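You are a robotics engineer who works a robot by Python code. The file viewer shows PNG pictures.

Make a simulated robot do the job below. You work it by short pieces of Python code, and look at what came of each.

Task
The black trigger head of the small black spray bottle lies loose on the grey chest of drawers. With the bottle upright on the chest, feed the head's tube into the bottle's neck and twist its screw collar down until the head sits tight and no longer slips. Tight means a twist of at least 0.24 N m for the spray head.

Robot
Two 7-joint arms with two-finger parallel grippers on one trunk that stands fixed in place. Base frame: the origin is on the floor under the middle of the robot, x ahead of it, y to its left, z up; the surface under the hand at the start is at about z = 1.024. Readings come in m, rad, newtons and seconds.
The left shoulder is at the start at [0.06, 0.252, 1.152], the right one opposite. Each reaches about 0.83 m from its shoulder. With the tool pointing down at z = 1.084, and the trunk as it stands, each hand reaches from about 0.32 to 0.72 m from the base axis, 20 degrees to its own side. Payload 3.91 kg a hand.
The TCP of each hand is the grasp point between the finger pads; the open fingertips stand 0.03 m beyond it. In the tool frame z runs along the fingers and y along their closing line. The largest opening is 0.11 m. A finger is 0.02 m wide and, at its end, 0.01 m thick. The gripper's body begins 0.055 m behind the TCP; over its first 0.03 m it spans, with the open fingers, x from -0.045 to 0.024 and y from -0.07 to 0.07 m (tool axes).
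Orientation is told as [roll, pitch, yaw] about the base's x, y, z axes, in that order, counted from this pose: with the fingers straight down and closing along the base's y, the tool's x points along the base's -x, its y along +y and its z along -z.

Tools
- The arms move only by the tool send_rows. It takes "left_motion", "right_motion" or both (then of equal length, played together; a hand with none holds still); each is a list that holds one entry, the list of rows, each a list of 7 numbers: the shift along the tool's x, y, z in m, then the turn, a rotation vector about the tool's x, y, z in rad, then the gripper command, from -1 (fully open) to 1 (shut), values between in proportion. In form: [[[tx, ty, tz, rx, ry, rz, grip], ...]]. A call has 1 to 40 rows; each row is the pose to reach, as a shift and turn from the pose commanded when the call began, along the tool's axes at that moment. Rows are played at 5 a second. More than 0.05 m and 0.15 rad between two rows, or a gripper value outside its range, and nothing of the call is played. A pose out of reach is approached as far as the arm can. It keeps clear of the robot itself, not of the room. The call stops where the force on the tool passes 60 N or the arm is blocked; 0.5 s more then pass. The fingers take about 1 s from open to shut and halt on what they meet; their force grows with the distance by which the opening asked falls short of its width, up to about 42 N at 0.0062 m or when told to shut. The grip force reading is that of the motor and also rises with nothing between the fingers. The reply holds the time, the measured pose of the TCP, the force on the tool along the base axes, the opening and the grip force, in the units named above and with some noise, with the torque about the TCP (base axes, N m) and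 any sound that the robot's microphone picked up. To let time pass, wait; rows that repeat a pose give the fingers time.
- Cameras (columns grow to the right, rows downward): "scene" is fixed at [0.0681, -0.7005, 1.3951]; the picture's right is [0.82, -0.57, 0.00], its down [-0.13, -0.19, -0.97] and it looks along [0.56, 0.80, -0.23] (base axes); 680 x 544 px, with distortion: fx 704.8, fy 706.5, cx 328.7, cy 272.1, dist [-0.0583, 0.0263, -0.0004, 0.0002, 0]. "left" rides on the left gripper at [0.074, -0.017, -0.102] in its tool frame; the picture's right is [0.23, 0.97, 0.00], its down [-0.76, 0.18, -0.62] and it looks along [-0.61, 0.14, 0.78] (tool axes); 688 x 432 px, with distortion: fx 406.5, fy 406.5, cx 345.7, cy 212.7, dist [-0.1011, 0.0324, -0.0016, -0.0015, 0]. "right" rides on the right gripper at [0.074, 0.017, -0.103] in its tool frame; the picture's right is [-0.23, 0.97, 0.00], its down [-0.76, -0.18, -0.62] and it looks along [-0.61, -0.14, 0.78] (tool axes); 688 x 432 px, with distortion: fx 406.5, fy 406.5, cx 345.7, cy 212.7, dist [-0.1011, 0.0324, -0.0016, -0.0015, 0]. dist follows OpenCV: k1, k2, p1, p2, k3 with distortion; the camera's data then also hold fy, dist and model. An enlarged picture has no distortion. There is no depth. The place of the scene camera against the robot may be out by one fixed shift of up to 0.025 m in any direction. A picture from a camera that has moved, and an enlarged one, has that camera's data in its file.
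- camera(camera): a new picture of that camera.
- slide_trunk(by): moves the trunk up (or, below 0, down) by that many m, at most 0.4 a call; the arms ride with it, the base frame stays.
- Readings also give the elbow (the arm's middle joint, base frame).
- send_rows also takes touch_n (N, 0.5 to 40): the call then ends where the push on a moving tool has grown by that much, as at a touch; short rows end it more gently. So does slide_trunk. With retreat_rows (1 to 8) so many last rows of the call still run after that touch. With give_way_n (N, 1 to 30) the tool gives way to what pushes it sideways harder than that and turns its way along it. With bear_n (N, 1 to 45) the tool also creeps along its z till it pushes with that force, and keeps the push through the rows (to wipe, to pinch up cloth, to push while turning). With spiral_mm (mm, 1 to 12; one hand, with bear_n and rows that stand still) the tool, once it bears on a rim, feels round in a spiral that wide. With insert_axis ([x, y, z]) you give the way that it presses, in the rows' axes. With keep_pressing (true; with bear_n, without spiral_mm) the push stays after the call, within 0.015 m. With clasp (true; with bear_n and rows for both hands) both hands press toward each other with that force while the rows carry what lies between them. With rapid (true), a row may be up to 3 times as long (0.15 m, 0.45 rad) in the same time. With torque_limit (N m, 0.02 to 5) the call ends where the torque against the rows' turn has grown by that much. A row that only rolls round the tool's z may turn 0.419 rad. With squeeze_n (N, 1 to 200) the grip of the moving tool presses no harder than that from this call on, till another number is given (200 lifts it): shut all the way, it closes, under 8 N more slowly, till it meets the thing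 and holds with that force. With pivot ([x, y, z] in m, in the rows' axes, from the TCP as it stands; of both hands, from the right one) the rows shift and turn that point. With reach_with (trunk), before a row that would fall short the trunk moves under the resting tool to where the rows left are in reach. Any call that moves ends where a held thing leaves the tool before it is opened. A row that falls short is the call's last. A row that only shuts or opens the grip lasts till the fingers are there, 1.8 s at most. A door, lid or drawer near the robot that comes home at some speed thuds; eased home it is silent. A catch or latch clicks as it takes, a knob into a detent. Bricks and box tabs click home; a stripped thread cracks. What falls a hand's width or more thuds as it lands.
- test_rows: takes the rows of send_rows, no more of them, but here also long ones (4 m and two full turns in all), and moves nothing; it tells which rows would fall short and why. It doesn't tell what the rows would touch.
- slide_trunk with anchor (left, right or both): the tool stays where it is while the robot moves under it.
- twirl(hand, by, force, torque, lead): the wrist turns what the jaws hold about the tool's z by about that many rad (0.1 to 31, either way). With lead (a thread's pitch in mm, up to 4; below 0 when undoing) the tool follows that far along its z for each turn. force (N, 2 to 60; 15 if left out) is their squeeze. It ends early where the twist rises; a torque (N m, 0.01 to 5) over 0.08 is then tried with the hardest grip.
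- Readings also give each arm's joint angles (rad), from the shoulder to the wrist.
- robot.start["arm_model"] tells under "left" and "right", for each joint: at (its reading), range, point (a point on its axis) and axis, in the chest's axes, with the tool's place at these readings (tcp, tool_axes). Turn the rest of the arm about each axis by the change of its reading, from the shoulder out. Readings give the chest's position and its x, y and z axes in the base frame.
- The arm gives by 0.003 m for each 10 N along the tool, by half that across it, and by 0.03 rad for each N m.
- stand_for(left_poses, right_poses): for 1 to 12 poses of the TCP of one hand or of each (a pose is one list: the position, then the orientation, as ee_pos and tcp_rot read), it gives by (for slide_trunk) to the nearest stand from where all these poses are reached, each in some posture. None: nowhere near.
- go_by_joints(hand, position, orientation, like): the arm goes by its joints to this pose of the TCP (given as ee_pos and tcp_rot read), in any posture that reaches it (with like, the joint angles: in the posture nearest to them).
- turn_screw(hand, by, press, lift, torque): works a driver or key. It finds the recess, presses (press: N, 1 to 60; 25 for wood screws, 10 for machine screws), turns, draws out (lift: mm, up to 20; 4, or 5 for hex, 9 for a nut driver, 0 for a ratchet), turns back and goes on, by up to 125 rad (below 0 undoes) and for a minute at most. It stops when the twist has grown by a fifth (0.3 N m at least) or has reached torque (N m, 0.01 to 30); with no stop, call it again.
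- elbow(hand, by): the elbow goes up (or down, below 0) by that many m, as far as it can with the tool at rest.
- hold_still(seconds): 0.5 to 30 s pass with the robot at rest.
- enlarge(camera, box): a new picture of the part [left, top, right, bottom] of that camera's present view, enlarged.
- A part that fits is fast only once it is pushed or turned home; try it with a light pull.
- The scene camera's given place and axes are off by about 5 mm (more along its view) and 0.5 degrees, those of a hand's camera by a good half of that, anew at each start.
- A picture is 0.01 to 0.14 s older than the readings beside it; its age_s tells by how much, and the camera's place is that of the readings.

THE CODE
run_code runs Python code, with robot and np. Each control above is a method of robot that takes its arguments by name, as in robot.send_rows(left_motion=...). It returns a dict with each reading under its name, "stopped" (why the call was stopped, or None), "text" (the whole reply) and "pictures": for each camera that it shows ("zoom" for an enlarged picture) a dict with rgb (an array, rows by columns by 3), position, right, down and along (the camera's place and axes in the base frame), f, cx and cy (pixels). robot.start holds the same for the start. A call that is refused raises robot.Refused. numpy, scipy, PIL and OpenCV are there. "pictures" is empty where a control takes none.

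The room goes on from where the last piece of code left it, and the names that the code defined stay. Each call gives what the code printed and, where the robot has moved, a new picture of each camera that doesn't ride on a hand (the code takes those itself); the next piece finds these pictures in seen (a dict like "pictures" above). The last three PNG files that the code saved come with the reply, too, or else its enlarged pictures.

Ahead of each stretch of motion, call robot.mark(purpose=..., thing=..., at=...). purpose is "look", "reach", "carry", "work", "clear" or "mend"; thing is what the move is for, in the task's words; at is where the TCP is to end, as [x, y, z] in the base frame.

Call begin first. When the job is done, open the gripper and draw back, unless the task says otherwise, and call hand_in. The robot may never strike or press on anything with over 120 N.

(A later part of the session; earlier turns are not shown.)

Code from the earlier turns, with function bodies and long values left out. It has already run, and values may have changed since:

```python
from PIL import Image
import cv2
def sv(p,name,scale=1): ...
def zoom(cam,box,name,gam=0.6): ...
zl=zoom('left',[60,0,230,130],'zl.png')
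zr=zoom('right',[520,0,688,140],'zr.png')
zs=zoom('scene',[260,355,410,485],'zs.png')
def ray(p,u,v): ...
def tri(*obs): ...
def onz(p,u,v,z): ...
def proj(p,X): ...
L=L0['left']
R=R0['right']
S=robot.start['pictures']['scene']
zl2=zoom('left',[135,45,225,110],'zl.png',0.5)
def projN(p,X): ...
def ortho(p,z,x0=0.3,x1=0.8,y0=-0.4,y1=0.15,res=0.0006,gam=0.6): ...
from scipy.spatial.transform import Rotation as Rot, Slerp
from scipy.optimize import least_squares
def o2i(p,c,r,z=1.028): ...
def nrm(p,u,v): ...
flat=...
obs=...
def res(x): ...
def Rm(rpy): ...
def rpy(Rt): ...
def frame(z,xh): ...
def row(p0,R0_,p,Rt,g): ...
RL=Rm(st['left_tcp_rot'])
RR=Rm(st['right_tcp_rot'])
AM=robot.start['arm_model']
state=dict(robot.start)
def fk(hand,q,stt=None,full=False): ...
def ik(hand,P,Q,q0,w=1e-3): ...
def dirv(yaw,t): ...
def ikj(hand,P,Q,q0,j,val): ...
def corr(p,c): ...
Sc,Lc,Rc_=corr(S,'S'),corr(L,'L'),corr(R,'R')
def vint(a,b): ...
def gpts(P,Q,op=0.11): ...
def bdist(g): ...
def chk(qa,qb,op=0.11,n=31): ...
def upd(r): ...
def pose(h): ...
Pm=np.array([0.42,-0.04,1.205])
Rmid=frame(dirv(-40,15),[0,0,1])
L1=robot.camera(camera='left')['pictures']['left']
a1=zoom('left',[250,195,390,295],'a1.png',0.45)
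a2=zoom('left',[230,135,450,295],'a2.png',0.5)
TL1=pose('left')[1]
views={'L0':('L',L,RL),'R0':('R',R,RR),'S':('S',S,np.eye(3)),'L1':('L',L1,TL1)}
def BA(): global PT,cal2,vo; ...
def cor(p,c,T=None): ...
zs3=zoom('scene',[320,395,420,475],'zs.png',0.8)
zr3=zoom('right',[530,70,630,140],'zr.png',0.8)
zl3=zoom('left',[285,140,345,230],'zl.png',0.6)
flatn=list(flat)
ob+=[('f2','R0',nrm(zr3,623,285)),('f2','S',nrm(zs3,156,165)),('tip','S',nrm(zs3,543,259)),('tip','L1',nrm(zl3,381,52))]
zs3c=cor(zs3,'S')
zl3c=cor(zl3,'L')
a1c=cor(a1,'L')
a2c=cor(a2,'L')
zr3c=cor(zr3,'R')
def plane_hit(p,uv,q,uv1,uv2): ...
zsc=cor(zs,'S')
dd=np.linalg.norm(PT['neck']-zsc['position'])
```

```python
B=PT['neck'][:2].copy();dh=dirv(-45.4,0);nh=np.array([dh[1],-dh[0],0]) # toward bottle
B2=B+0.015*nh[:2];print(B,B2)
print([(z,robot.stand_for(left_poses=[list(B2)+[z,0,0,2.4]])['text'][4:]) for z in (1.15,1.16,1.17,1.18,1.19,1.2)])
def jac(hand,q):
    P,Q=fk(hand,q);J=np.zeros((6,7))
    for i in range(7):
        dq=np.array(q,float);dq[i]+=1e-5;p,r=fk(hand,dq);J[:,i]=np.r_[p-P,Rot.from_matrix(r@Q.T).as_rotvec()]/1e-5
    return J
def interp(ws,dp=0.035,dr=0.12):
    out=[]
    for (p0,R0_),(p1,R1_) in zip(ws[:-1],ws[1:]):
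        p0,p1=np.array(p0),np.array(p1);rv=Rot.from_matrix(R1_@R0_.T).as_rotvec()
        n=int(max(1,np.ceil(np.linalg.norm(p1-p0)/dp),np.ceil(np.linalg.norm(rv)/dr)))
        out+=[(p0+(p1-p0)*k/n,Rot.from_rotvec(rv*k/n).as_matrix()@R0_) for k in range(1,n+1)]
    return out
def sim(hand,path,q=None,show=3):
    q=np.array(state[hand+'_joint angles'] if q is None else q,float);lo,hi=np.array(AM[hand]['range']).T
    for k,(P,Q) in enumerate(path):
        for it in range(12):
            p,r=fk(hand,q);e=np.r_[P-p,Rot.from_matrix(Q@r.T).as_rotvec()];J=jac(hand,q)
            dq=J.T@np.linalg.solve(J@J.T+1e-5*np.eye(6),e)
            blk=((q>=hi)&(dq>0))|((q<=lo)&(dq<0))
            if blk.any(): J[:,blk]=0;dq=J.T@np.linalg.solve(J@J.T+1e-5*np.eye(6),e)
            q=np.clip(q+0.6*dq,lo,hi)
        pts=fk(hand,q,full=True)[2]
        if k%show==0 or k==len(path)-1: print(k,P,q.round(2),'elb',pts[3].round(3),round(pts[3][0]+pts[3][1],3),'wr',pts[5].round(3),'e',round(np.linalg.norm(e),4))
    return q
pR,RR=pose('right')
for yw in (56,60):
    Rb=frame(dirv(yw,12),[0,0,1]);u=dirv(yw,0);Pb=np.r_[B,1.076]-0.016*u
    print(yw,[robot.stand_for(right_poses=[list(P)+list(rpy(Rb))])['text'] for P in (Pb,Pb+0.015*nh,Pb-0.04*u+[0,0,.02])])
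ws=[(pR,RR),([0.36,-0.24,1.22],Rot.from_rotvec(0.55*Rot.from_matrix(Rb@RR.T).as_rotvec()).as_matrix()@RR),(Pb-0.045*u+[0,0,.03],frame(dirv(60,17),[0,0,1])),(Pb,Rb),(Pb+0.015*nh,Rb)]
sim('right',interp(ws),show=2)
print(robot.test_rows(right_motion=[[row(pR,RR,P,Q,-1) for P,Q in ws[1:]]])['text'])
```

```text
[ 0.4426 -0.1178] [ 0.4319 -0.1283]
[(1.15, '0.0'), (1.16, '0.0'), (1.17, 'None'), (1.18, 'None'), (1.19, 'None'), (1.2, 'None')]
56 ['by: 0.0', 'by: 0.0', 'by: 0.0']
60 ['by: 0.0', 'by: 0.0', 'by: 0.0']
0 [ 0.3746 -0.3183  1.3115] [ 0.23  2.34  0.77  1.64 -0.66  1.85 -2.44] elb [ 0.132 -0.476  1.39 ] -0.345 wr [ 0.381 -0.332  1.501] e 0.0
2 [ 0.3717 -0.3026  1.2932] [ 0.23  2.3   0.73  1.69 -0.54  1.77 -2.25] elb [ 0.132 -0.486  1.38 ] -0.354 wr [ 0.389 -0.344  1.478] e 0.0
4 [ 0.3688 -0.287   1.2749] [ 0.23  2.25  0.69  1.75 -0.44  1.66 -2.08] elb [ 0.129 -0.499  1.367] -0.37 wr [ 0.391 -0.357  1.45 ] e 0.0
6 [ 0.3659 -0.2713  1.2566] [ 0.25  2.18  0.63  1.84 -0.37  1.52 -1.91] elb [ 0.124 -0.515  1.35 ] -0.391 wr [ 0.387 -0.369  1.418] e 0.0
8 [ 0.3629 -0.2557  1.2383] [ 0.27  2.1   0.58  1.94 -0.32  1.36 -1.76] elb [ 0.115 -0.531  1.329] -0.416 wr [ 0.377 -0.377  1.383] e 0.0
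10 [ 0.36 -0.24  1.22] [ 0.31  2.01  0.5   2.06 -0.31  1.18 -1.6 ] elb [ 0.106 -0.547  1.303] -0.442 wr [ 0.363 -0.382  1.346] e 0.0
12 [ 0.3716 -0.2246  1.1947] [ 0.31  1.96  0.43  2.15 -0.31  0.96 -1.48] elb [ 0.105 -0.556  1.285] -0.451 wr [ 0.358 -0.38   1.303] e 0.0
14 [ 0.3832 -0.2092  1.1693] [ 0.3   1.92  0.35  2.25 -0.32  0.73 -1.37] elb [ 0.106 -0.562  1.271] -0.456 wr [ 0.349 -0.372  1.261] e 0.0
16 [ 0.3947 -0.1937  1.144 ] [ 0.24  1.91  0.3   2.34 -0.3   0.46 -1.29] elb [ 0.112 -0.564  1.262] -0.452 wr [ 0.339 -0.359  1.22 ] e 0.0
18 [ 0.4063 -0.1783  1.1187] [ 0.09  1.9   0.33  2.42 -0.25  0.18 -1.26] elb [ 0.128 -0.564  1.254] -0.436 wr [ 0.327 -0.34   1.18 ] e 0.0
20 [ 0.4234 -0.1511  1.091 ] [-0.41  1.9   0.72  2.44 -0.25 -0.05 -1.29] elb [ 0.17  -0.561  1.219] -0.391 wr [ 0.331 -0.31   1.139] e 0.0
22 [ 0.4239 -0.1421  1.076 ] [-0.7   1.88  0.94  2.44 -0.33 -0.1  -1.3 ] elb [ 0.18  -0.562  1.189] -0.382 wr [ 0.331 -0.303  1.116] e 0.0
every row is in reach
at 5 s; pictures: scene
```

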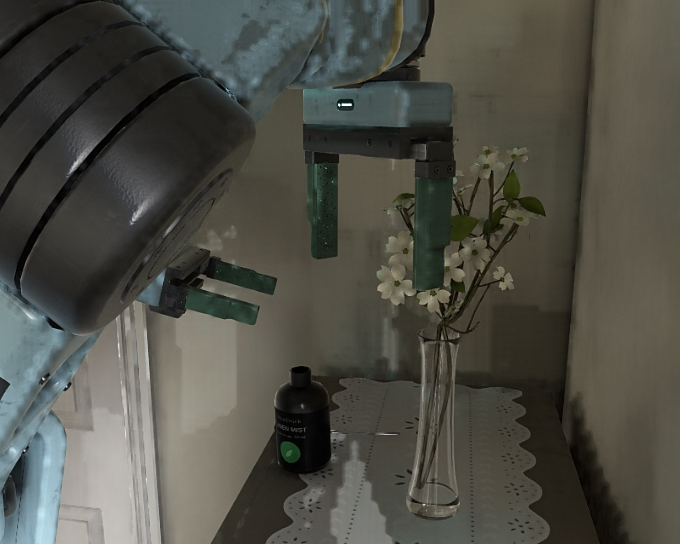

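```python
FL=np.array([[0.4478,-0.2706,1.2602],[0.4555,-0.272,1.2873],[0.4655,-0.2968,1.2544],[0.47,-0.3077,1.2771],[0.47,-0.33,1.30],[0.47,-0.25,1.33],[0.48,-0.33,1.37]]);V=np.array([0.500,-0.270])
def body(P,Q,op):
    l=[[x,s*(op/2+t),z] for x in (-.01,.01) for s in (-1,1) for t,z in ((0,.03),(.01,.03),(0,.01),(0,-.01),(.02,-.01),(.02,-.05))]
    l+=[[x,y,z] for x in (-.045,.024) for y in (-.07,-.035,0,.035,.07) for z in (-.055,-.085,-.11)]+[[x,y,z] for x in (.06,.1) for y in (-.04,.04) for z in (-.085,-.125)]
    l+=[[r*np.cos(a),r*np.sin(a),z] for a in np.arange(12)*np.pi/6 for r,z in ((.045,-.13),(.055,-.16),(.06,-.19),(.055,-.23))]
    return P+np.array(l)@Q.T
def clear(path,op,Bc=None):
    Bc=B if Bc is None else Bc
    for k,(P,Q) in enumerate(path):
        g=body(P,Q,op);f=np.linalg.norm(g[:,None]-FL[None],axis=2).min()-0.025
        v=np.hypot(np.maximum(np.linalg.norm(g[:,:2]-V,axis=1)-0.027,0),np.maximum(g[:,2]-1.25,0)).min()
        b=np.hypot(np.maximum(np.linalg.norm(g[:,:2]-Bc,axis=1)-0.029,0),np.maximum(g[:,2]-1.137,0)).min()
        on=g[g[:,0]-g[:,1]>0.49];print(k,P,'flow %.3f vase %.3f bottle %.3f top %.3f'%(f,v,b,on[:,2].min()-1.03 if len(on) else 9))
u=dirv(56,0);Rb=frame(dirv(56,12),[0,0,1]);Pb=np.r_[B,1.078]-0.016*u
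Rpre=frame(dirv(58,20),[0,0,1]);rv=Rot.from_matrix(Rpre@RR.T).as_rotvec();Rf=lambda f:Rot.from_rotvec(f*rv).as_matrix()@RR
wsR=[(pR,RR),([0.325,-0.29,1.27],Rf(0.3)),([0.33,-0.225,1.18],Rf(0.7)),(Pb-0.05*u+[0,0,.035],Rpre)]
pth=interp(wsR+[(Pb,Rb)],dr=0.14);clear(pth,0.095);sim('right',pth,show=4)
print(robot.test_rows(right_motion=[[row(pR,RR,P,Q,-1) for P,Q in pth]])['text'])
pl,Rl=pose('left');Rg=frame(dirv(-45.4,2),[0,0,1]);Pg=np.array([0.4523,-0.0575,1.045])+0.021*dh
sim('left',interp([(pl,Rl),(Pg-0.035*dh+[0,0,0.06],frame(dirv(-45.4,8),[0,0,1])),(Pg,Rg)],dp=0.02),show=1)
```

```text
0 [ 0.3659 -0.3189  1.3106] flow 0.039 vase 0.099 bottle 0.194 top 0.246
1 [ 0.3557 -0.3117  1.3004] flow 0.036 vase 0.102 bottle 0.187 top 0.232
2 [ 0.3454 -0.3044  1.2903] flow 0.036 vase 0.106 bottle 0.179 top 0.218
3 [ 0.3352 -0.2972  1.2801] flow 0.039 vase 0.109 bottle 0.173 top 0.205
4 [ 0.325 -0.29   1.27 ] flow 0.039 vase 0.103 bottle 0.166 top 0.193
5 [ 0.3257 -0.2807  1.2571] flow 0.028 vase 0.089 bottle 0.153 top 0.178
6 [ 0.3264 -0.2714  1.2443] flow 0.022 vase 0.077 bottle 0.140 top 0.165
7 [ 0.3271 -0.2621  1.2314] flow 0.018 vase 0.069 bottle 0.127 top 0.152
8 [ 0.3279 -0.2529  1.2186] flow 0.017 vase 0.065 bottle 0.114 top 0.140
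9 [ 0.3286 -0.2436  1.2057] flow 0.024 vase 0.067 bottle 0.102 top 0.129
10 [ 0.3293 -0.2343  1.1929] flow 0.035 vase 0.071 bottle 0.090 top 0.118
11 [ 0.33  -0.225  1.18 ] flow 0.044 vase 0.075 bottle 0.080 top 0.108
12 [ 0.3451 -0.2145  1.1666] flow 0.034 vase 0.067 bottle 0.063 top 0.100
13 [ 0.3603 -0.204   1.1532] flow 0.031 vase 0.059 bottle 0.047 top 0.091
14 [ 0.3754 -0.1935  1.1398] flow 0.039 vase 0.050 bottle 0.034 top 0.081
15 [ 0.3906 -0.183   1.1264] flow 0.036 vase 0.043 bottle 0.029 top 0.071
16 [ 0.4057 -0.1725  1.113 ] flow 0.029 vase 0.036 bottle 0.028 top 0.060
17 [ 0.4197 -0.1518  1.0955] flow 0.035 vase 0.035 bottle 0.019 top 0.037
18 [ 0.4337 -0.131   1.078 ] flow 0.052 vase 0.036 bottle 0.019 top 0.015
0 [ 0.3659 -0.3189  1.3106] [ 0.26  2.32  0.76  1.67 -0.65  1.85 -2.4 ] elb [ 0.125 -0.481  1.388] -0.356 wr [ 0.373 -0.334  1.5  ] e 0.0
4 [ 0.325 -0.29   1.27 ] [ 0.39  2.14  0.63  1.9  -0.43  1.64 -1.89] elb [ 0.094 -0.523  1.346] -0.429 wr [ 0.343 -0.367  1.443] e 0.0
8 [ 0.3279 -0.2529  1.2186] [ 0.47  1.96  0.45  2.14 -0.41  1.26 -1.48] elb [ 0.082 -0.555  1.292] -0.473 wr [ 0.328 -0.381  1.359] e 0.0
12 [ 0.3451 -0.2145  1.1666] [ 0.59  1.78  0.19  2.38 -0.58  0.79 -1.02] elb [ 0.078 -0.576  1.232] -0.499 wr [ 0.305 -0.37   1.268] e 0.0
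16 [ 0.4057 -0.1725  1.113 ] [ 0.12  1.98  0.27  2.49 -0.55  0.   -0.83] elb [ 0.131 -0.554  1.277] -0.423 wr [ 0.311 -0.324  1.178] e 0.0
18 [ 0.4337 -0.131   1.078 ] [-0.45  2.05  0.66  2.45 -0.69 -0.31 -0.84] elb [ 0.206 -0.54   1.24 ] -0.334 wr [ 0.33  -0.285  1.118] e 0.0
every row is in reach
0 [ 0.4224 -0.0419  1.1875] [ 2.78  0.41 -1.95  2.38  0.46 -0.95 -1.14] elb [0.296 0.358 1.365] 0.654 wr [0.283 0.079 1.233] e 0.0
1 [ 0.4264 -0.043   1.171 ] [ 2.71  0.4  -1.97  2.39  0.36 -0.98 -1.12] elb [0.31  0.357 1.349] 0.667 wr [0.288 0.081 1.213] e 0.0
2 [ 0.4304 -0.0442  1.1545] [ 2.65  0.4  -1.99  2.39  0.25 -1.   -1.1 ] elb [0.323 0.356 1.331] 0.679 wr [0.294 0.082 1.192] e 0.0
3 [ 0.4344 -0.0453  1.138 ] [ 2.58  0.4  -2.02  2.39  0.15 -1.02 -1.09] elb [0.334 0.356 1.313] 0.69 wr [0.299 0.084 1.172] e 0.0
4 [ 0.4385 -0.0464  1.1215] [ 2.52  0.4  -2.04  2.38  0.05 -1.04 -1.08] elb [0.344 0.356 1.295] 0.7 wr [0.305 0.085 1.152] e 0.0
5 [ 0.4425 -0.0475  1.105 ] [ 2.45  0.4  -2.06  2.36 -0.04 -1.04 -1.07] elb [0.353 0.356 1.276] 0.709 wr [0.31  0.086 1.131] e 0.0
6 [ 0.4486 -0.0538  1.09  ] [ 2.39  0.37 -2.08  2.32 -0.12 -1.07 -1.06] elb [0.362 0.348 1.258] 0.711 wr [0.316 0.081 1.112] e 0.0
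7 [ 0.4548 -0.06    1.075 ] [ 2.33  0.35 -2.09  2.28 -0.2  -1.09 -1.05] elb [0.37  0.341 1.24 ] 0.711 wr [0.322 0.075 1.092] e 0.0
8 [ 0.4609 -0.0662  1.06  ] [ 2.27  0.33 -2.11  2.24 -0.28 -1.11 -1.04] elb [0.377 0.334 1.222] 0.711 wr [0.328 0.069 1.072] e 0.0
9 [ 0.467  -0.0725  1.045 ] [ 2.22  0.3  -2.12  2.19 -0.35 -1.12 -1.02] elb [0.382 0.327 1.204] 0.708 wr [0.334 0.063 1.052] e 0.0
at 5 s; pictures: scene
```

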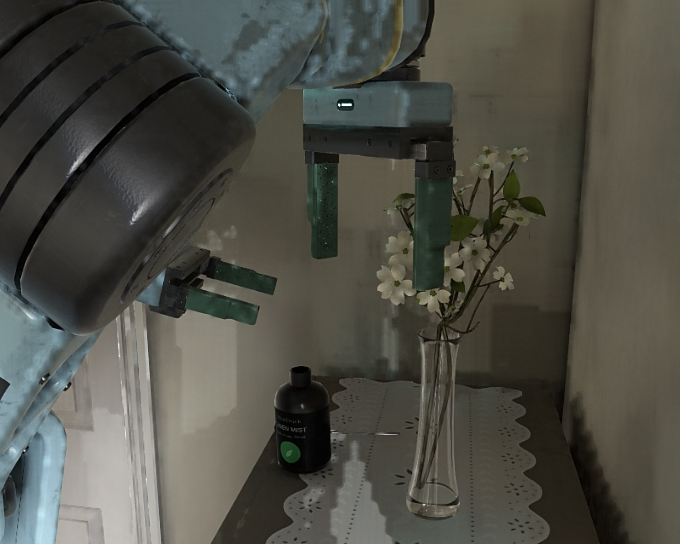

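```python
from scipy.interpolate import CubicSpline
from scipy.spatial.transform import RotationSpline
def smooth(ws,dp=0.03,dr=0.125,ease=True):
    P=np.array([w[0] for w in ws],float);Rs=Rot.from_matrix(np.array([w[1] for w in ws]))
    t=np.r_[0,np.cumsum([max(np.linalg.norm(P[i+1]-P[i])/dp,(Rs[i+1]*Rs[i].inv()).magnitude()/dr) for i in range(len(P)-1)])]
    n=int(np.ceil(t[-1]));w=np.ones(n)
    if ease: w=np.r_[0.5,np.ones(max(n-1,0)),0.5]
    tt=np.minimum(np.cumsum(w)/w.sum()*t[-1],t[-1])
    cs=CubicSpline(t,P,bc_type='natural');rs=RotationSpline(t,Rs)
    return [(cs(x),rs(x).as_matrix()) for x in tt]
Rpre=frame(dirv(57,18),[0,0,1]);rv=Rot.from_matrix(Rpre@RR.T).as_rotvec()
Ppre=Pb-0.04*u+[0,0,.022]
wsR=[(pR,RR),([0.312,-0.285,1.27],Rf(0.28)),([0.318,-0.22,1.172],Rf(0.62)),([0.36,-0.19,1.125],Rf(0.85)),(Ppre,Rpre)]
pthR=smooth(wsR);clear(pthR,0.095);sim('right',pthR,show=2)
print(robot.test_rows(right_motion=[[row(pR,RR,P,Q,-1) for P,Q in pthR+[(Pb,Rb),(Pb+0.015*nh,Rb)]]])['text'])
```

```text
0 [ 0.3687 -0.3227  1.3168] flow 0.041 vase 0.100 bottle 0.200 top 0.255
1 [ 0.3543 -0.3157  1.3087] flow 0.045 vase 0.108 bottle 0.195 top 0.243
2 [ 0.3407 -0.3085  1.3002] flow 0.048 vase 0.116 bottle 0.190 top 0.230
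3 [ 0.3285 -0.3008  1.2907] flow 0.050 vase 0.123 bottle 0.184 top 0.218
4 [ 0.3184 -0.2925  1.28  ] flow 0.053 vase 0.120 bottle 0.177 top 0.205
5 [ 0.3109 -0.2833  1.2676] flow 0.050 vase 0.112 bottle 0.167 top 0.190
6 [ 0.3063 -0.2732  1.2536] flow 0.045 vase 0.103 bottle 0.155 top 0.175
7 [ 0.3043 -0.2626  1.2383] flow 0.041 vase 0.094 bottle 0.141 top 0.159
8 [ 0.3047 -0.2518  1.2223] flow 0.034 vase 0.086 bottle 0.125 top 0.142
9 [ 0.3071 -0.2413  1.2062] flow 0.033 vase 0.082 bottle 0.109 top 0.127
10 [ 0.3111 -0.2313  1.1905] flow 0.037 vase 0.080 bottle 0.094 top 0.112
11 [ 0.3163 -0.2223  1.1758] flow 0.045 vase 0.078 bottle 0.079 top 0.103
12 [ 0.3226 -0.2146  1.1627] flow 0.054 vase 0.077 bottle 0.068 top 0.104
13 [ 0.3301 -0.2078  1.1511] flow 0.050 vase 0.075 bottle 0.057 top 0.093
14 [ 0.3394 -0.2015  1.1406] flow 0.051 vase 0.072 bottle 0.046 top 0.083
15 [ 0.351  -0.1948  1.131 ] flow 0.054 vase 0.068 bottle 0.037 top 0.072
16 [ 0.3654 -0.1872  1.1218] flow 0.060 vase 0.062 bottle 0.030 top 0.063
17 [ 0.3826 -0.1785  1.113 ] flow 0.049 vase 0.053 bottle 0.023 top 0.055
18 [ 0.4016 -0.169   1.1043] flow 0.038 vase 0.041 bottle 0.021 top 0.047
19 [ 0.4113 -0.1642  1.1   ] flow 0.033 vase 0.035 bottle 0.024 top 0.044
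0 [ 0.3687 -0.3227  1.3168] [ 0.25  2.34  0.78  1.66 -0.69  1.87 -2.47] elb [ 0.127 -0.477  1.391] -0.351 wr [ 0.372 -0.33   1.507] e 0.0
2 [ 0.3407 -0.3085  1.3002] [ 0.32  2.26  0.73  1.76 -0.55  1.81 -2.22] elb [ 0.11  -0.496  1.376] -0.387 wr [ 0.354 -0.343  1.487] e 0.0
4 [ 0.3184 -0.2925  1.28  ] [ 0.39  2.17  0.67  1.89 -0.45  1.7  -1.98] elb [ 0.094 -0.516  1.355] -0.423 wr [ 0.336 -0.355  1.458] e 0.0
6 [ 0.3063 -0.2732  1.2536] [ 0.45  2.07  0.59  2.03 -0.4   1.54 -1.76] elb [ 0.083 -0.536  1.328] -0.453 wr [ 0.322 -0.364  1.42 ] e 0.0
8 [ 0.3047 -0.2518  1.2223] [ 0.49  1.97  0.5   2.16 -0.41  1.35 -1.56] elb [ 0.079 -0.553  1.298] -0.474 wr [ 0.313 -0.367  1.373] e 0.0
10 [ 0.3111 -0.2313  1.1905] [ 0.53  1.88  0.39  2.29 -0.47  1.13 -1.37] elb [ 0.078 -0.566  1.267] -0.488 wr [ 0.307 -0.366  1.324] e 0.0
12 [ 0.3226 -0.2146  1.1627] [ 0.57  1.79  0.26  2.39 -0.57  0.92 -1.18] elb [ 0.079 -0.576  1.235] -0.497 wr [ 0.3   -0.364  1.278] e 0.0
14 [ 0.3394 -0.2015  1.1406] [ 0.6   1.74  0.11  2.46 -0.69  0.69 -0.98] elb [ 0.08  -0.58   1.215] -0.5 wr [ 0.295 -0.36   1.236] e 0.0
16 [ 0.3654 -0.1872  1.1218] [ 0.41  1.81  0.13  2.5  -0.71  0.37 -0.88] elb [ 0.092 -0.575  1.234] -0.482 wr [ 0.298 -0.347  1.2  ] e 0.0
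18 [ 0.4016 -0.169   1.1043] [ 0.06  1.95  0.3   2.5  -0.65 -0.01 -0.82] elb [ 0.135 -0.558  1.264] -0.423 wr [ 0.309 -0.323  1.167] e 0.0
19 [ 0.4113 -0.1642  1.1   ] [-0.02  1.99  0.35  2.5  -0.63 -0.1  -0.8 ] elb [ 0.149 -0.553  1.269] -0.404 wr [ 0.313 -0.316  1.159] e 0.0
every row is in reach
at 5 s; pictures: scene
```

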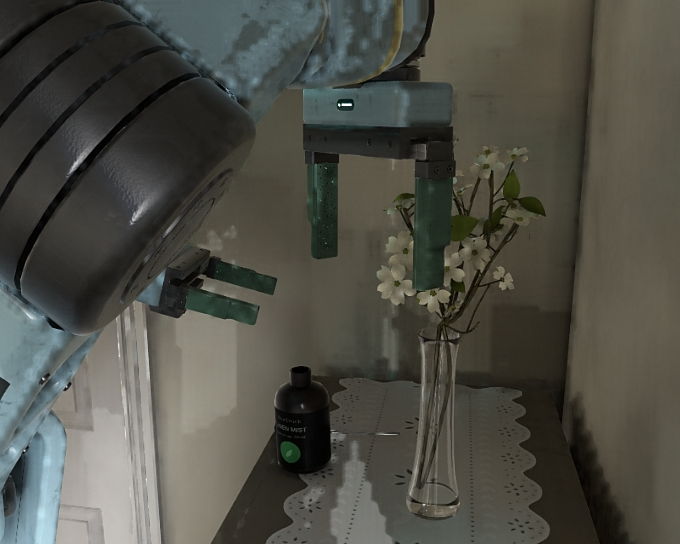

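```python
CMD={'right':pose('right'),'left':(Pm.copy(),Rmid.copy())}
G=lambda op:float(np.clip(1-2*op/0.11,-1,1))
def rows(h,path,g):
    p0,R0_=CMD[h];gs=g if hasattr(g,'__len__') else [g]*len(path)
    return [[[float(x) for x in row(p0,R0_,P,Q,gg)] for (P,Q),gg in zip(path,gs)]]
def brief(r,hs=('left','right')):
    print('t',r.get('clock'),'stopped',r.get('stopped'))
    for h in hs: print(h,*[f"{k}={r.get(h+'_'+k)}" for k in ('ee_pos','tcp_rot','ft_force','ft_torque','opening','finger_force','joint angles','elbow')])
    for k in r:
        if not k.startswith(('left_','right_')) and k not in('text','pictures','clock','stopped','chest axes','trunk travel left (down, up)'): print(k,r[k])
def go(left=None,right=None,gl=None,gr=None,**kw):
    a={}
    if left: a['left_motion']=rows('left',left,gl)
    if right: a['right_motion']=rows('right',right,gr)
    r=upd(robot.send_rows(**a,**kw))
    for h,p in (('left',left),('right',right)):
        if p: CMD[h]=pose(h) if r['stopped'] else (np.array(p[-1][0],float),np.array(p[-1][1]))
    brief(r);return r
robot.mark(purpose='reach',thing='small black spray bottle',at=Pb.tolist())
r=go(right=pthR,gr=list(np.linspace(-1,G(0.085),len(pthR))))
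R1=robot.camera(camera='right')['pictures']['right'];TR1=pose('right')[1]
def svg(p,n,sc=1.5,gam=0.6):
    im=Image.fromarray((255*(p['rgb']/255.)**gam).astype(np.uint8));im.resize((int(im.width*sc),int(im.height*sc)),Image.LANCZOS).save(n)
svg(R1,'r.png');L1b=robot.camera(camera='left')['pictures']['left'];svg(L1b,'l.png')
```

```text
t 9.6 stopped None
left ee_pos=[0.4182, -0.041, 1.2043] tcp_rot=[0.001, 1.311, 2.446] ft_force=[1.3, -0.5, -1.4] ft_torque=[-0.01, -0.02, -0.03] opening=0.1099 finger_force=0.1 joint angles=[2.845, 0.41, -1.934, 2.37, 0.571, -0.922, -1.164] elbow=[0.2819, 0.3592, 1.3807]
right ee_pos=[0.4097, -0.1659, 1.1008] tcp_rot=[-0.016, 1.257, -2.167] ft_force=[-0.5, -0.2, 0.3] ft_torque=[-0.01, 0.02, -0.03] opening=0.0859 finger_force=0.0 joint angles=[-0.005, 1.986, 0.333, 2.498, -0.672, -0.094, -0.75] elbow=[0.1477, -0.5511, 1.2714]
right joints allow a turn about the tool's z of [5.76, -3.142]
chest position [0.0419, -0.0002, 1.1619]
at 10 s; pictures: scene, r.png, l.png
```

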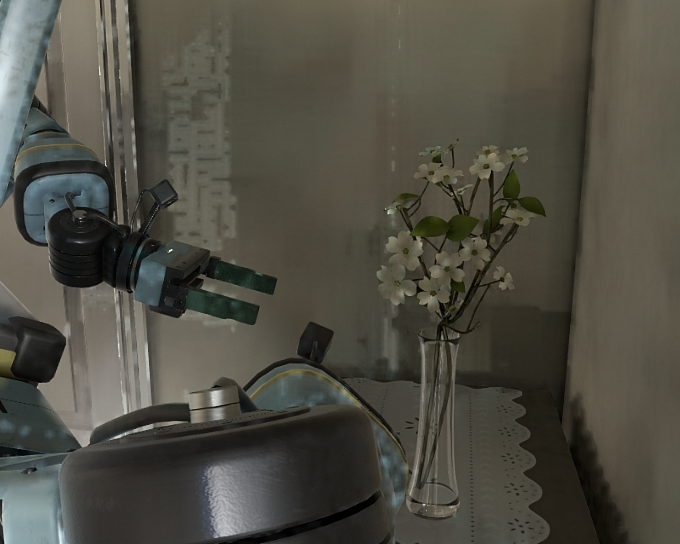

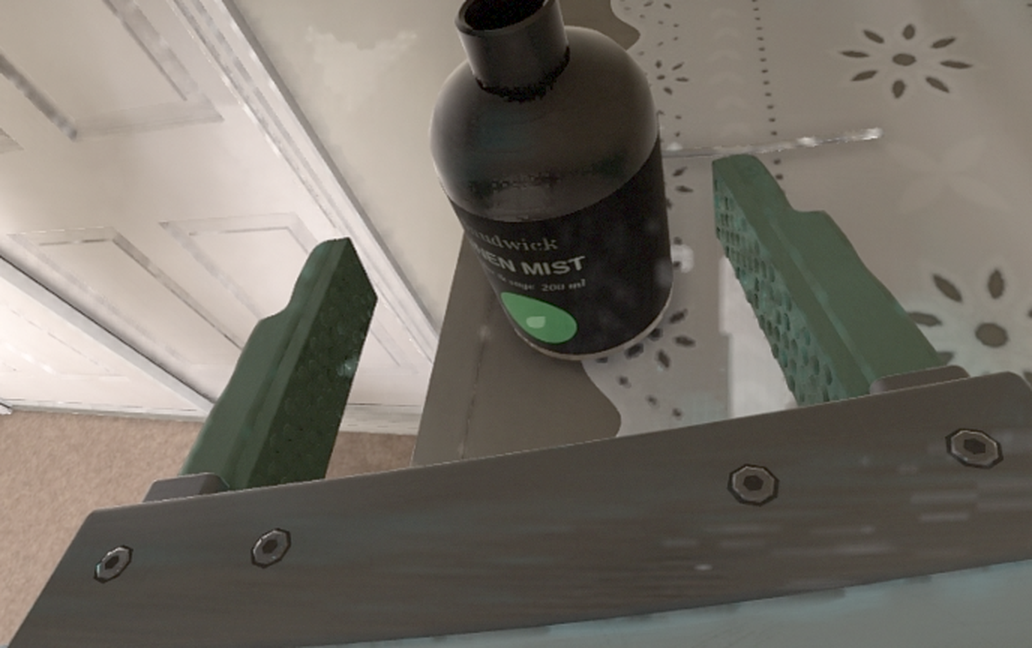

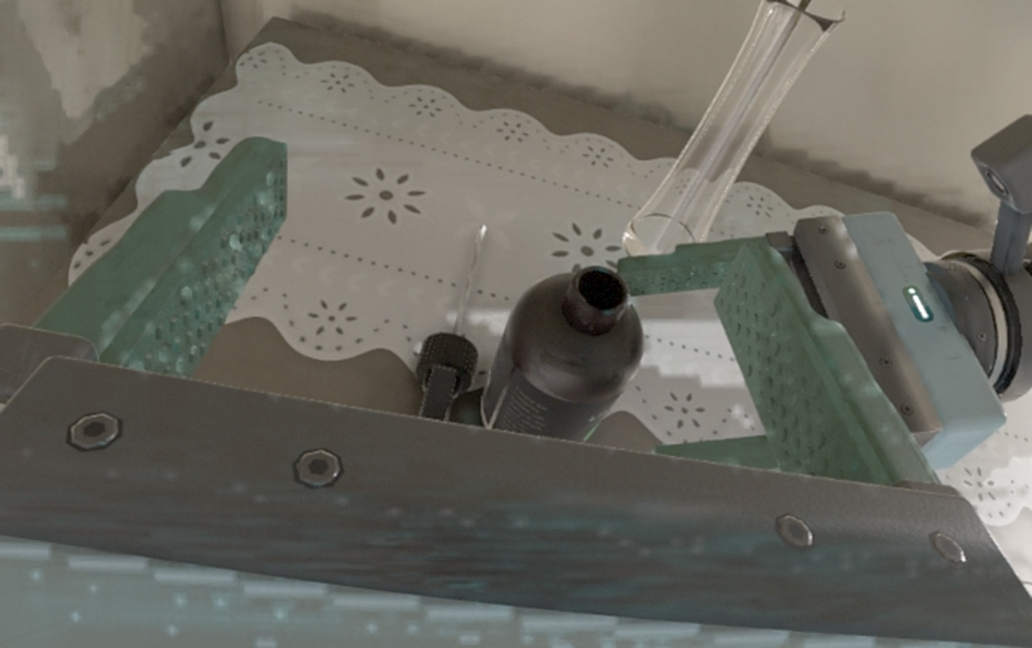

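```python
views['R1']=('R',R1,TR1)
ob+=[('A','R1',nrm(R1,991/1.5,335/1.5)),('Bf','R1',nrm(R1,903/1.5,59/1.5)),('Bf','L1',nrm(L1,386/1.5,195/1.5)),('tip','R1',nrm(R1,882/1.5,134/1.5)),('f2','R1',nrm(R1,660/1.5,77/1.5))]
flatn=list(flat)+['Bf'];BA()
def circ(c,r,ax=(0,0,1),n=60):
    F=frame(ax,[0.3,0.9,0.1]);a=np.linspace(0,2*np.pi,n);return np.array(c)+r*(np.outer(np.cos(a),F[:,0])+np.outer(np.sin(a),F[:,1]))
def over(p,curves,name,sc=1.5,gam=0.55):
    im=cv2.resize((255*(p['rgb']/255.)**gam).astype(np.uint8),None,fx=sc,fy=sc,interpolation=cv2.INTER_CUBIC)
    for c in curves:
        u_,v_=projN(p,np.array(c));pts=np.c_[(u_+.5)*sc-.5,(v_+.5)*sc-.5]
        cv2.polylines(im,[(pts*16).astype(np.int32)],False,(255,60,60),1,cv2.LINE_AA,4)
    Image.fromarray(im).save(name)
B=PT['neck'][:2].copy();zN=PT['neck'][2];zS=PT['A'][2]
bot=lambda B:[circ([*B,zN],.011),circ([*B,zN-.016],.011),circ([*B,zS+.005],.029),circ([*B,zS+.07],.029)]
over(cor(R1,'R'),bot(B),'r.png');over(cor(a2,'L',TL1),bot(B),'l.png');over(cor(zs,'S'),bot(B),'s.png')
```

```text
16.787783546722803 {'L': array([-0.0009,  0.0003,  0.0025, -0.0003,  0.0022, -0.0018]), 'R': array([ 0.0011, -0.0022,  0.0017,  0.0022,  0.0009,  0.0021]), 'S': array([-0.0063, -0.0183,  0.0127, -0.001 , -0.0006, -0.0015])}
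A [ 0.5211 -0.2246  1.027 ]
Bf [ 0.616  -0.1306  1.027 ]
b1 [ 0.5921 -0.2966  1.0271]
b2 [ 0.5439 -0.3442  1.0271]
f1 [ 0.593  -0.0118  1.0271]
f2 [ 0.5455 -0.0589  1.0272]
f4 [ 0.4034 -0.1996  1.027 ]
neck [ 0.4438 -0.1191  1.135 ]
noz [ 0.4538 -0.0585  1.0648]
tip [ 0.5531 -0.1594  1.0459]
at 10 s; pictures: r.png, l.png, s.png
```

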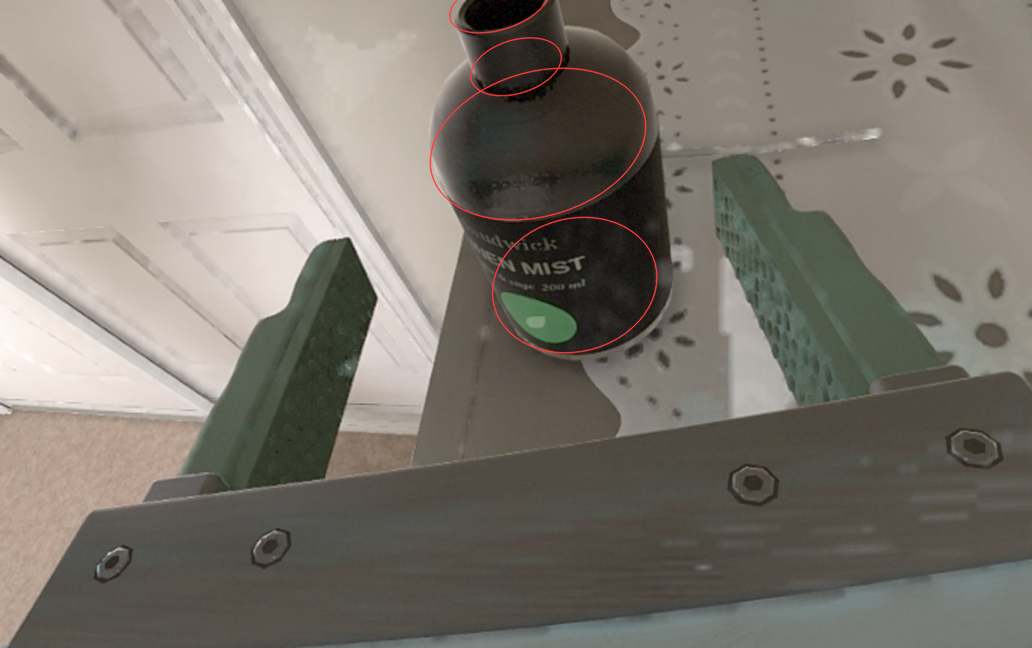

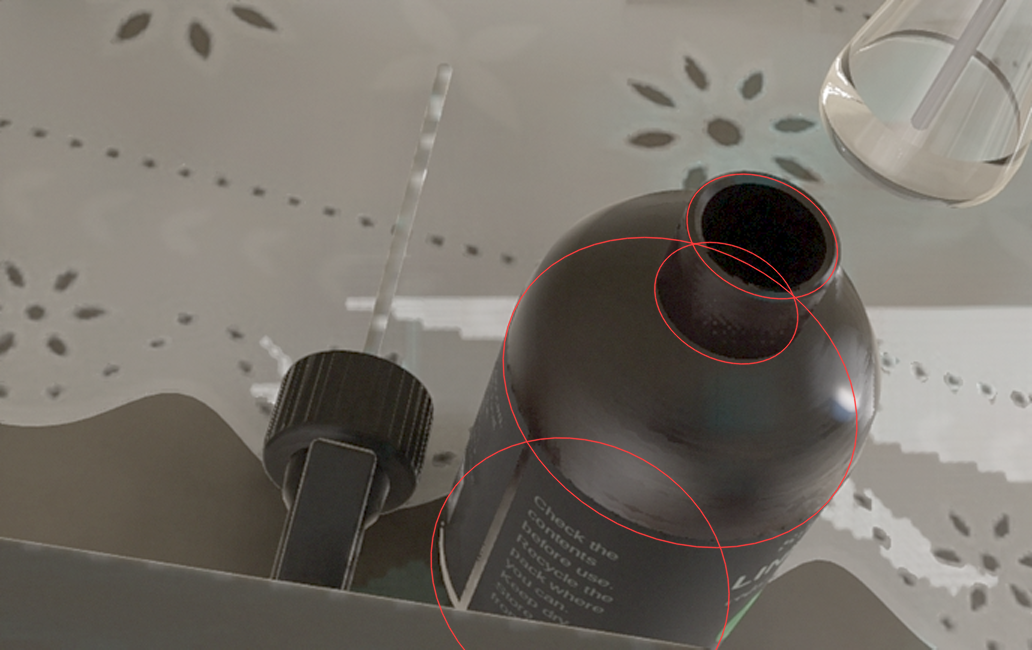

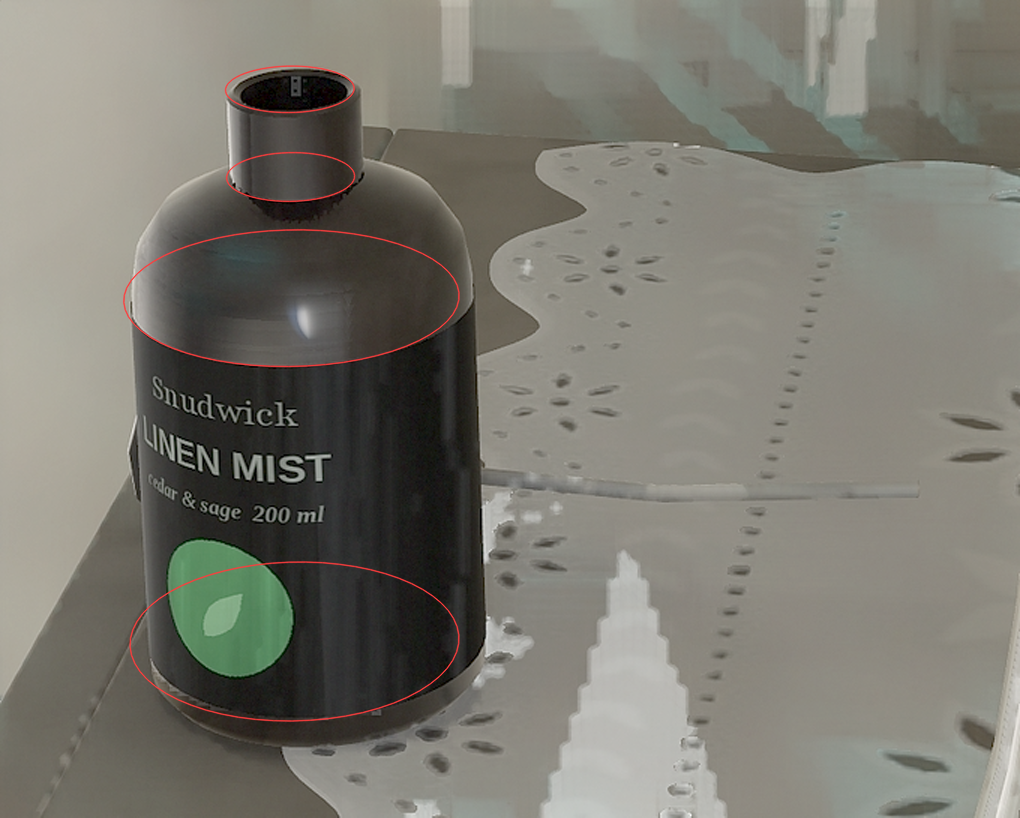

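```python
def edge_refine(p,a,b,n=12,w=5):
    g=cv2.GaussianBlur(np.log(p['rgb'].astype(np.float32).mean(2)+4),(0,0),0.8);a,b=np.array(a,float),np.array(b,float)
    t=(b-a)/np.linalg.norm(b-a);nn=np.array([-t[1],t[0]]);out=[];ss=np.arange(-w,w+.01,.25)
    for f in np.linspace(0,1,n):
        c=a+(b-a)*f;pts=c+np.outer(ss,nn)
        v=sum(cv2.remap(g,(pts[:,0]+k*t[0]).astype(np.float32)[None],(pts[:,1]+k*t[1]).astype(np.float32)[None],cv2.INTER_CUBIC)[0] for k in (-1,0,1))
        v=np.exp(v/3);gr=np.abs(np.gradient(v));out.append(pts[gr.argmax()])
    return np.array(out)
sil=[(cor(zs,'S'),[((88,207),(100,440)),((316,207),(323,427))]),(cor(R1,'R',TR1),[((298,130),(336,212)),((440,100),(447,190))]),(cor(a2,'L',TL1),[((335,235),(297,340)),((533,363),(485,420))]),
(cor(zl,'L',RL),[((190,107),(230,85)),((360,275),(400,235))]),(cor(zr,'R',RR),[((440,62),(350,27)),((290,257),(215,205))])]
rays_=[(i,*ray(p,*uv)) for i,(p,ls) in enumerate(sil) for a,b in ls for uv in edge_refine(p,a,b)]
def rs(x):
    c=np.r_[x[:2],1.075];a=np.r_[x[2:4],1];o_=[]
    for i,o,d in rays_:
        n=np.cross(a,d);o_.append((abs((c-o)@n)/np.linalg.norm(n)-x[4])/0.0003)
    return np.r_[o_,3*(x[:2]+x[2:4]*(zN-1.075)-B)/0.0003]
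s=least_squares(rs,[*B,0,0,0.03],loss='soft_l1');print(s.x,np.degrees(s.x[2:4]));print((s.fun[:-2].reshape(-1,12).mean(1)*0.3))
bfit=s.x.copy()
```

```text
[ 0.4454 -0.1217 -0.0132  0.0418  0.0296] [-0.7577  2.3967]
[ 0.1842  0.068  -0.5421  0.4166 -0.8825  0.2389 -0.2783  0.304  -0.3199
 -0.1099]
at 10 s; pictures: none, as the robot has not moved
```

```python
aB=np.r_[bfit[2:4],1];aB/=np.linalg.norm(aB);cB=np.r_[bfit[:2],1.075]
N=cB+aB*(zN-1.075)/aB[2]
print([(h,robot.stand_for(left_poses=[list(N+h*aB)+list(rpy(frame(-aB,dirv(240,0))))])['text'][4:]) for h in (0.06,0.07,0.08,0.09)])
Rb=frame(dirv(56,12),aB);Pb=cB-0.015*Rb[:,2]+[0.001,0.001,0]
robot.mark(purpose='reach',thing='small black spray bottle',at=Pb.tolist())
p=smooth([CMD['right'],(Pb,Rb)],dp=0.012)
r=go(right=p+[(Pb,Rb)],gr=list(np.linspace(G(0.085),G(0.074),len(p)))+[1],squeeze_n=30)
R2=robot.camera(camera='right')['pictures']['right'];TR2=pose('right')[1]
botc=lambda:[circ(N,.011,aB),circ(N-.016*aB,.011,aB),circ(N-.103*aB,.0296,aB),circ(N-.038*aB,.0296,aB)]
over(cor(R2,'R'),botc(),'r.png');a3=robot.enlarge(camera='left',box=[230,135,450,295])['pictures']['zoom'];over(cor(a3,'L'),botc(),'l.png')
```

```text
[(0.06, '0.0'), (0.07, '0.0'), (0.08, 'None'), (0.09, '0.0')]
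t 12.3 stopped None
left ee_pos=[0.4183, -0.0409, 1.2042] tcp_rot=[0.003, 1.311, 2.447] ft_force=[1.1, -0.4, -0.7] ft_torque=[0.01, 0.01, -0.01] opening=0.1099 finger_force=0.0 joint angles=[2.845, 0.41, -1.934, 2.37, 0.571, -0.922, -1.164] elbow=[0.2819, 0.3592, 1.3807]
right ee_pos=[0.438, -0.1344, 1.0796] tcp_rot=[0.14, 1.358, -2.024] ft_force=[-0.2, -0.7, 2.5] ft_torque=[0.1, 0.04, 0.0] opening=0.0583 finger_force=25.2 joint angles=[-0.405, 2.068, 0.6, 2.435, -0.801, -0.316, -0.74] elbow=[0.2043, -0.537, 1.2499]
right joints allow a turn about the tool's z of [5.236, -2.793]
chest position [0.042, -0.0002, 1.1619]
at 12 s; pictures: scene, r.png, l.png
```

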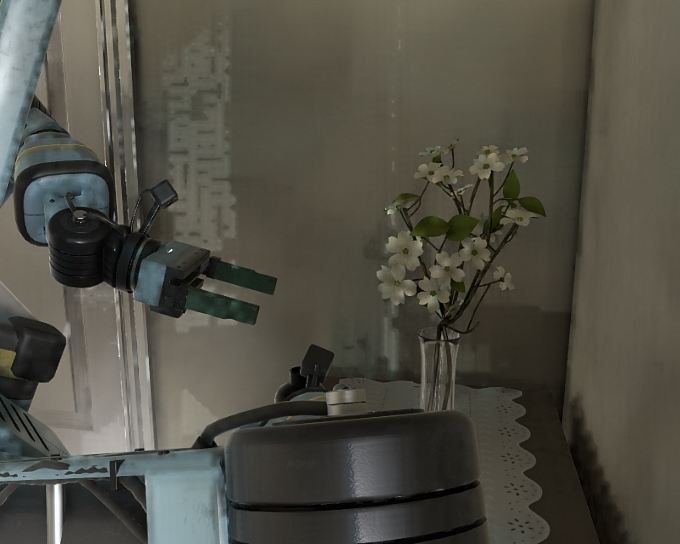

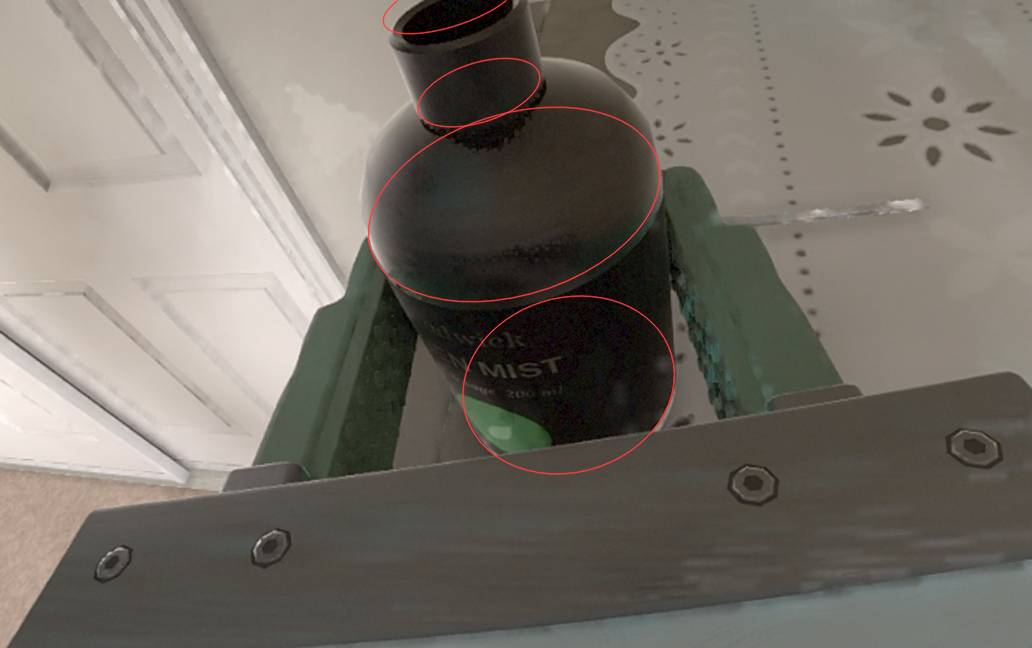

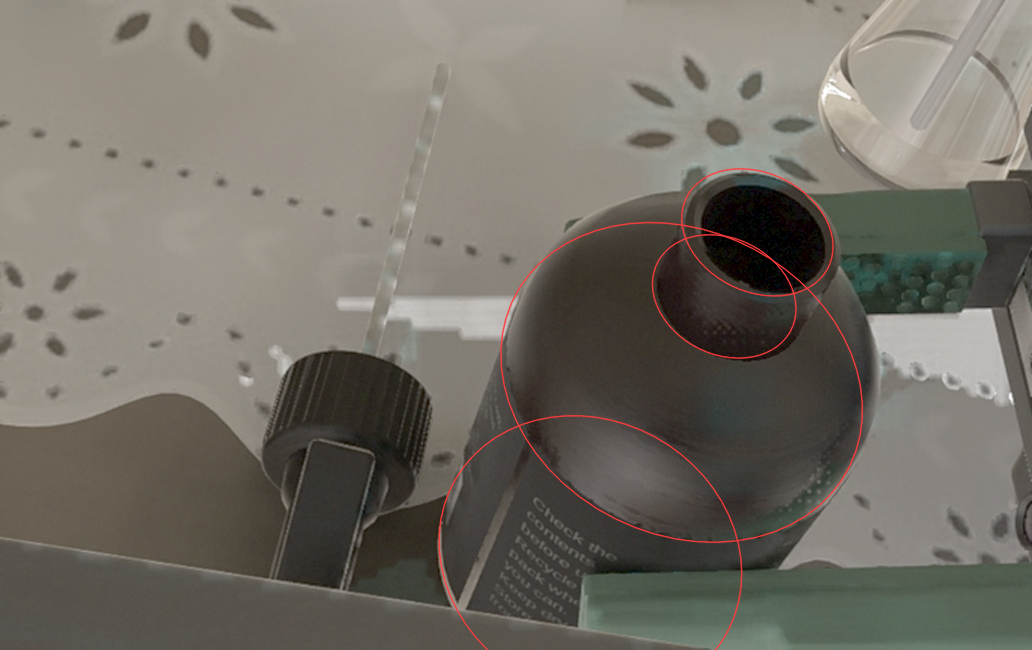

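```python
H0=np.r_[PT['noz'][:2],1.043];dh=dirv(-45.4,0)
Rg=frame(dirv(-45.4,2),[0,0,1]);Pg=H0-0.008*dh
Pp=H0-0.033*dh+[0,0,0.03];Rp=frame(dirv(-45.4,4),[0,0,1])
ql=np.array(state['left_joint angles'])
for j2 in (0.2,0.12,0.05):
    qp,e=ikj('left',Pp,Rp,ql,1,j2);print('pre',qp,chk(ql,qp),fk('left',qp,full=True)[2][3])
    qg=sim('left',interp([(Pp,Rp),(Pg,Rg)],dp=0.02),q=qp,show=5)
qp,e=ikj('left',Pp,Rp,ql,1,0.12)
for s_ in np.linspace(0,1,6):
    P,Q,pts=fk('left',ql+(qp-ql)*s_,full=True);print(P,pts[3][:2].sum(),bdist(gpts(P,Q)))
qg=sim('left',interp([(Pp,Rp),(Pg,Rg)],dp=0.02),q=qp,show=5)
def leanR(t,az,ld=-55):
    z=dirv(ld,t);R0_=frame([0,0,-1],dirv(az,0));rv=np.cross([0,0,-1],z);return Rot.from_rotvec(rv/np.linalg.norm(rv)*np.radians(90-t)).as_matrix()@R0_
Ri=leanR(76,235);Pi=N+[0,0,0.012]-0.149*Ri[:,2]
wsL=[(Pg,Rg),(Pg+[0,0,0.04],frame(dirv(-45,8),[0,0,1])),([0.45,-0.055,1.16],leanR(25,-10,-45)),([0.44,-0.07,1.26],leanR(52,100,-48)),(Pi,Ri)]
sim('left',smooth(wsL),q=qg,show=2)
```

```text
pre [ 2.5967  0.2    -2.3741  2.3969 -0.2869 -1.2587 -0.6906] [ 0.6458  0.02   -0.      0.1106] [0.3472 0.2976 1.3182]
0 [ 0.4394 -0.0439  1.058 ] [ 2.54  0.17 -2.38  2.34 -0.33 -1.28 -0.69] elb [0.358 0.287 1.301] 0.644 wr [0.306 0.091 1.068] e 0.0
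1 [ 0.4482 -0.0528  1.043 ] [ 2.48  0.13 -2.4   2.28 -0.36 -1.3  -0.68] elb [0.367 0.276 1.284] 0.643 wr [0.315 0.082 1.05 ] e 0.0
pre [ 2.6699  0.12   -2.4386  2.3969 -0.2862 -1.2913 -0.5753] [ 0.6392  0.0193 -0.      0.1106] [0.3371 0.2725 1.3392]
0 [ 0.4394 -0.0439  1.058 ] [ 2.61  0.09 -2.45  2.34 -0.32 -1.32 -0.57] elb [0.348 0.262 1.322] 0.61 wr [0.306 0.091 1.068] e 0.0
1 [ 0.4482 -0.0528  1.043 ] [ 2.55  0.05 -2.46  2.28 -0.35 -1.34 -0.57] elb [0.358 0.251 1.304] 0.609 wr [0.315 0.082 1.05 ] e 0.0
pre [ 2.7265  0.05   -2.4874  2.3969 -0.2827 -1.3182 -0.4799] [ 0.6392  0.0184 -0.      0.1106] [0.3271 0.2503 1.3543]
0 [ 0.4394 -0.0439  1.058 ] [ 2.66  0.02 -2.5   2.34 -0.31 -1.35 -0.48] elb [0.339 0.239 1.337] 0.579 wr [0.306 0.091 1.068] e 0.0
1 [ 0.4482 -0.0528  1.043 ] [ 2.6  -0.02 -2.51  2.28 -0.33 -1.37 -0.48] elb [0.349 0.229 1.319] 0.579 wr [0.315 0.082 1.05 ] e 0.0
[ 0.4197 -0.0404  1.2051] 0.6392381439155379 0.053068416042939395
[ 0.4346 -0.0382  1.1752] 0.6353287314659394 0.02050864895404993
[ 0.4431 -0.0366  1.1472] 0.6304328803995913 0.0
[ 0.4452 -0.0358  1.121 ] 0.6245167581459252 0.0
[ 0.4409 -0.0354  1.0963] 0.6175529764723429 0.0
[ 0.4306 -0.035   1.073 ] 0.6095200323832073 0.0108814075811695
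0 [ 0.4394 -0.0439  1.058 ] [ 2.61  0.09 -2.45  2.34 -0.32 -1.32 -0.57] elb [0.348 0.262 1.322] 0.61 wr [0.306 0.091 1.068] e 0.0
1 [ 0.4482 -0.0528  1.043 ] [ 2.55  0.05 -2.46  2.28 -0.35 -1.34 -0.57] elb [0.358 0.251 1.304] 0.609 wr [0.315 0.082 1.05 ] e 0.0
0 [ 0.4482 -0.0528  1.0585] [ 2.62  0.07 -2.43  2.3  -0.28 -1.26 -0.57] elb [0.347 0.257 1.325] 0.603 wr [0.315 0.082 1.073] e 0.0
2 [ 0.4484 -0.053   1.1095] [ 2.84  0.14 -2.34  2.33 -0.04 -0.96 -0.54] elb [0.299 0.277 1.385] 0.576 wr [0.316 0.077 1.151] e 0.0
4 [ 0.4492 -0.0537  1.1395] [ 2.95  0.2  -2.27  2.29  0.19 -0.73 -0.46] elb [0.271 0.295 1.409] 0.567 wr [0.321 0.072 1.201] e 0.0
6 [ 0.4499 -0.0548  1.1576] [ 2.97  0.26 -2.2   2.24  0.47 -0.58 -0.42] elb [0.264 0.313 1.411] 0.577 wr [0.327 0.067 1.236] e 0.0
8 [ 0.4501 -0.0562  1.1729] [ 2.97  0.3  -2.13  2.18  0.8  -0.5  -0.45] elb [0.261 0.325 1.41 ] 0.586 wr [0.334 0.063 1.265] e 0.0
10 [ 0.4497 -0.0578  1.1877] [ 2.97  0.32 -2.08  2.11  1.16 -0.47 -0.53] elb [0.259 0.332 1.41 ] 0.59 wr [0.341 0.059 1.291] e 0.0
12 [ 0.4489 -0.0595  1.2019] [ 2.97  0.33 -2.03  2.05  1.48 -0.5  -0.58] elb [0.258 0.333 1.41 ] 0.591 wr [0.347 0.053 1.316] e 0.0
14 [ 0.4476 -0.0614  1.2154] [ 2.96  0.33 -1.98  1.98  1.72 -0.57 -0.56] elb [0.259 0.333 1.409] 0.592 wr [0.353 0.048 1.339] e 0.0
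16 [ 0.446  -0.0634  1.228 ] [ 2.96  0.32 -1.94  1.91  1.88 -0.65 -0.47] elb [0.259 0.329 1.41 ] 0.589 wr [0.357 0.041 1.359] e 0.0
18 [ 0.4441 -0.0655  1.2396] [ 2.97  0.3  -1.92  1.85  2.01 -0.72 -0.35] elb [0.257 0.323 1.414] 0.579 wr [0.359 0.034 1.378] e 0.0
20 [ 0.4422 -0.0676  1.2499] [ 2.97  0.28 -1.9   1.8   2.08 -0.8  -0.19] elb [0.257 0.316 1.416] 0.573 wr [0.361 0.026 1.394] e 0.0
22 [ 0.4403 -0.0697  1.2589] [ 2.97  0.26 -1.87  1.74  2.13 -0.88  0.  ] elb [0.257 0.308 1.417] 0.565 wr [0.362 0.018 1.408] e 0.0
24 [ 0.4384 -0.0718  1.2665] [ 2.97  0.23 -1.85  1.69  2.15 -0.95  0.21] elb [0.257 0.3   1.419] 0.557 wr [0.361 0.009 1.42 ] e 0.0
26 [ 0.4365 -0.0739  1.2727] [ 2.97  0.2  -1.83  1.64  2.17 -1.02  0.44] elb [0.258 0.291 1.42 ] 0.548 wr [ 0.361 -0.     1.431] e 0.0
28 [ 0.4348 -0.076   1.2777] [ 2.97  0.17 -1.81  1.59  2.19 -1.09  0.67] elb [0.258 0.28  1.421] 0.538 wr [ 0.361 -0.01   1.44 ] e 0.0
30 [ 0.4331 -0.0781  1.2816] [ 2.97  0.14 -1.8   1.54  2.21 -1.17  0.89] elb [0.258 0.269 1.422] 0.527 wr [ 0.362 -0.02   1.448] e 0.0
32 [ 0.4314 -0.0801  1.2846] [ 2.97  0.11 -1.8   1.48  2.24 -1.23  1.12] elb [0.258 0.258 1.423] 0.516 wr [ 0.364 -0.03   1.455] e 0.0
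34 [ 0.4298 -0.0821  1.2869] [ 2.97  0.07 -1.8   1.42  2.28 -1.3   1.33] elb [0.258 0.246 1.422] 0.505 wr [ 0.369 -0.039  1.462] e 0.0
36 [ 0.4282 -0.0841  1.2886] [ 2.97  0.04 -1.81  1.36  2.33 -1.35  1.55] elb [0.258 0.236 1.422] 0.494 wr [ 0.375 -0.046  1.467] e 0.0
38 [ 0.4267 -0.0861  1.2899] [ 2.97  0.01 -1.83  1.31  2.39 -1.39  1.75] elb [0.258 0.227 1.421] 0.485 wr [ 0.383 -0.051  1.471] e 0.0
40 [ 0.4251 -0.0881  1.2909] [ 2.97 -0.01 -1.85  1.26  2.46 -1.42  1.96] elb [0.258 0.221 1.421] 0.479 wr [ 0.391 -0.053  1.475] e 0.0
42 [ 0.424  -0.0896  1.2916] [ 2.97 -0.02 -1.87  1.23  2.51 -1.43  2.11] elb [0.259 0.218 1.42 ] 0.477 wr [ 0.398 -0.052  1.476] e 0.0
at 12 s; pictures: none, as the robot has not moved
```

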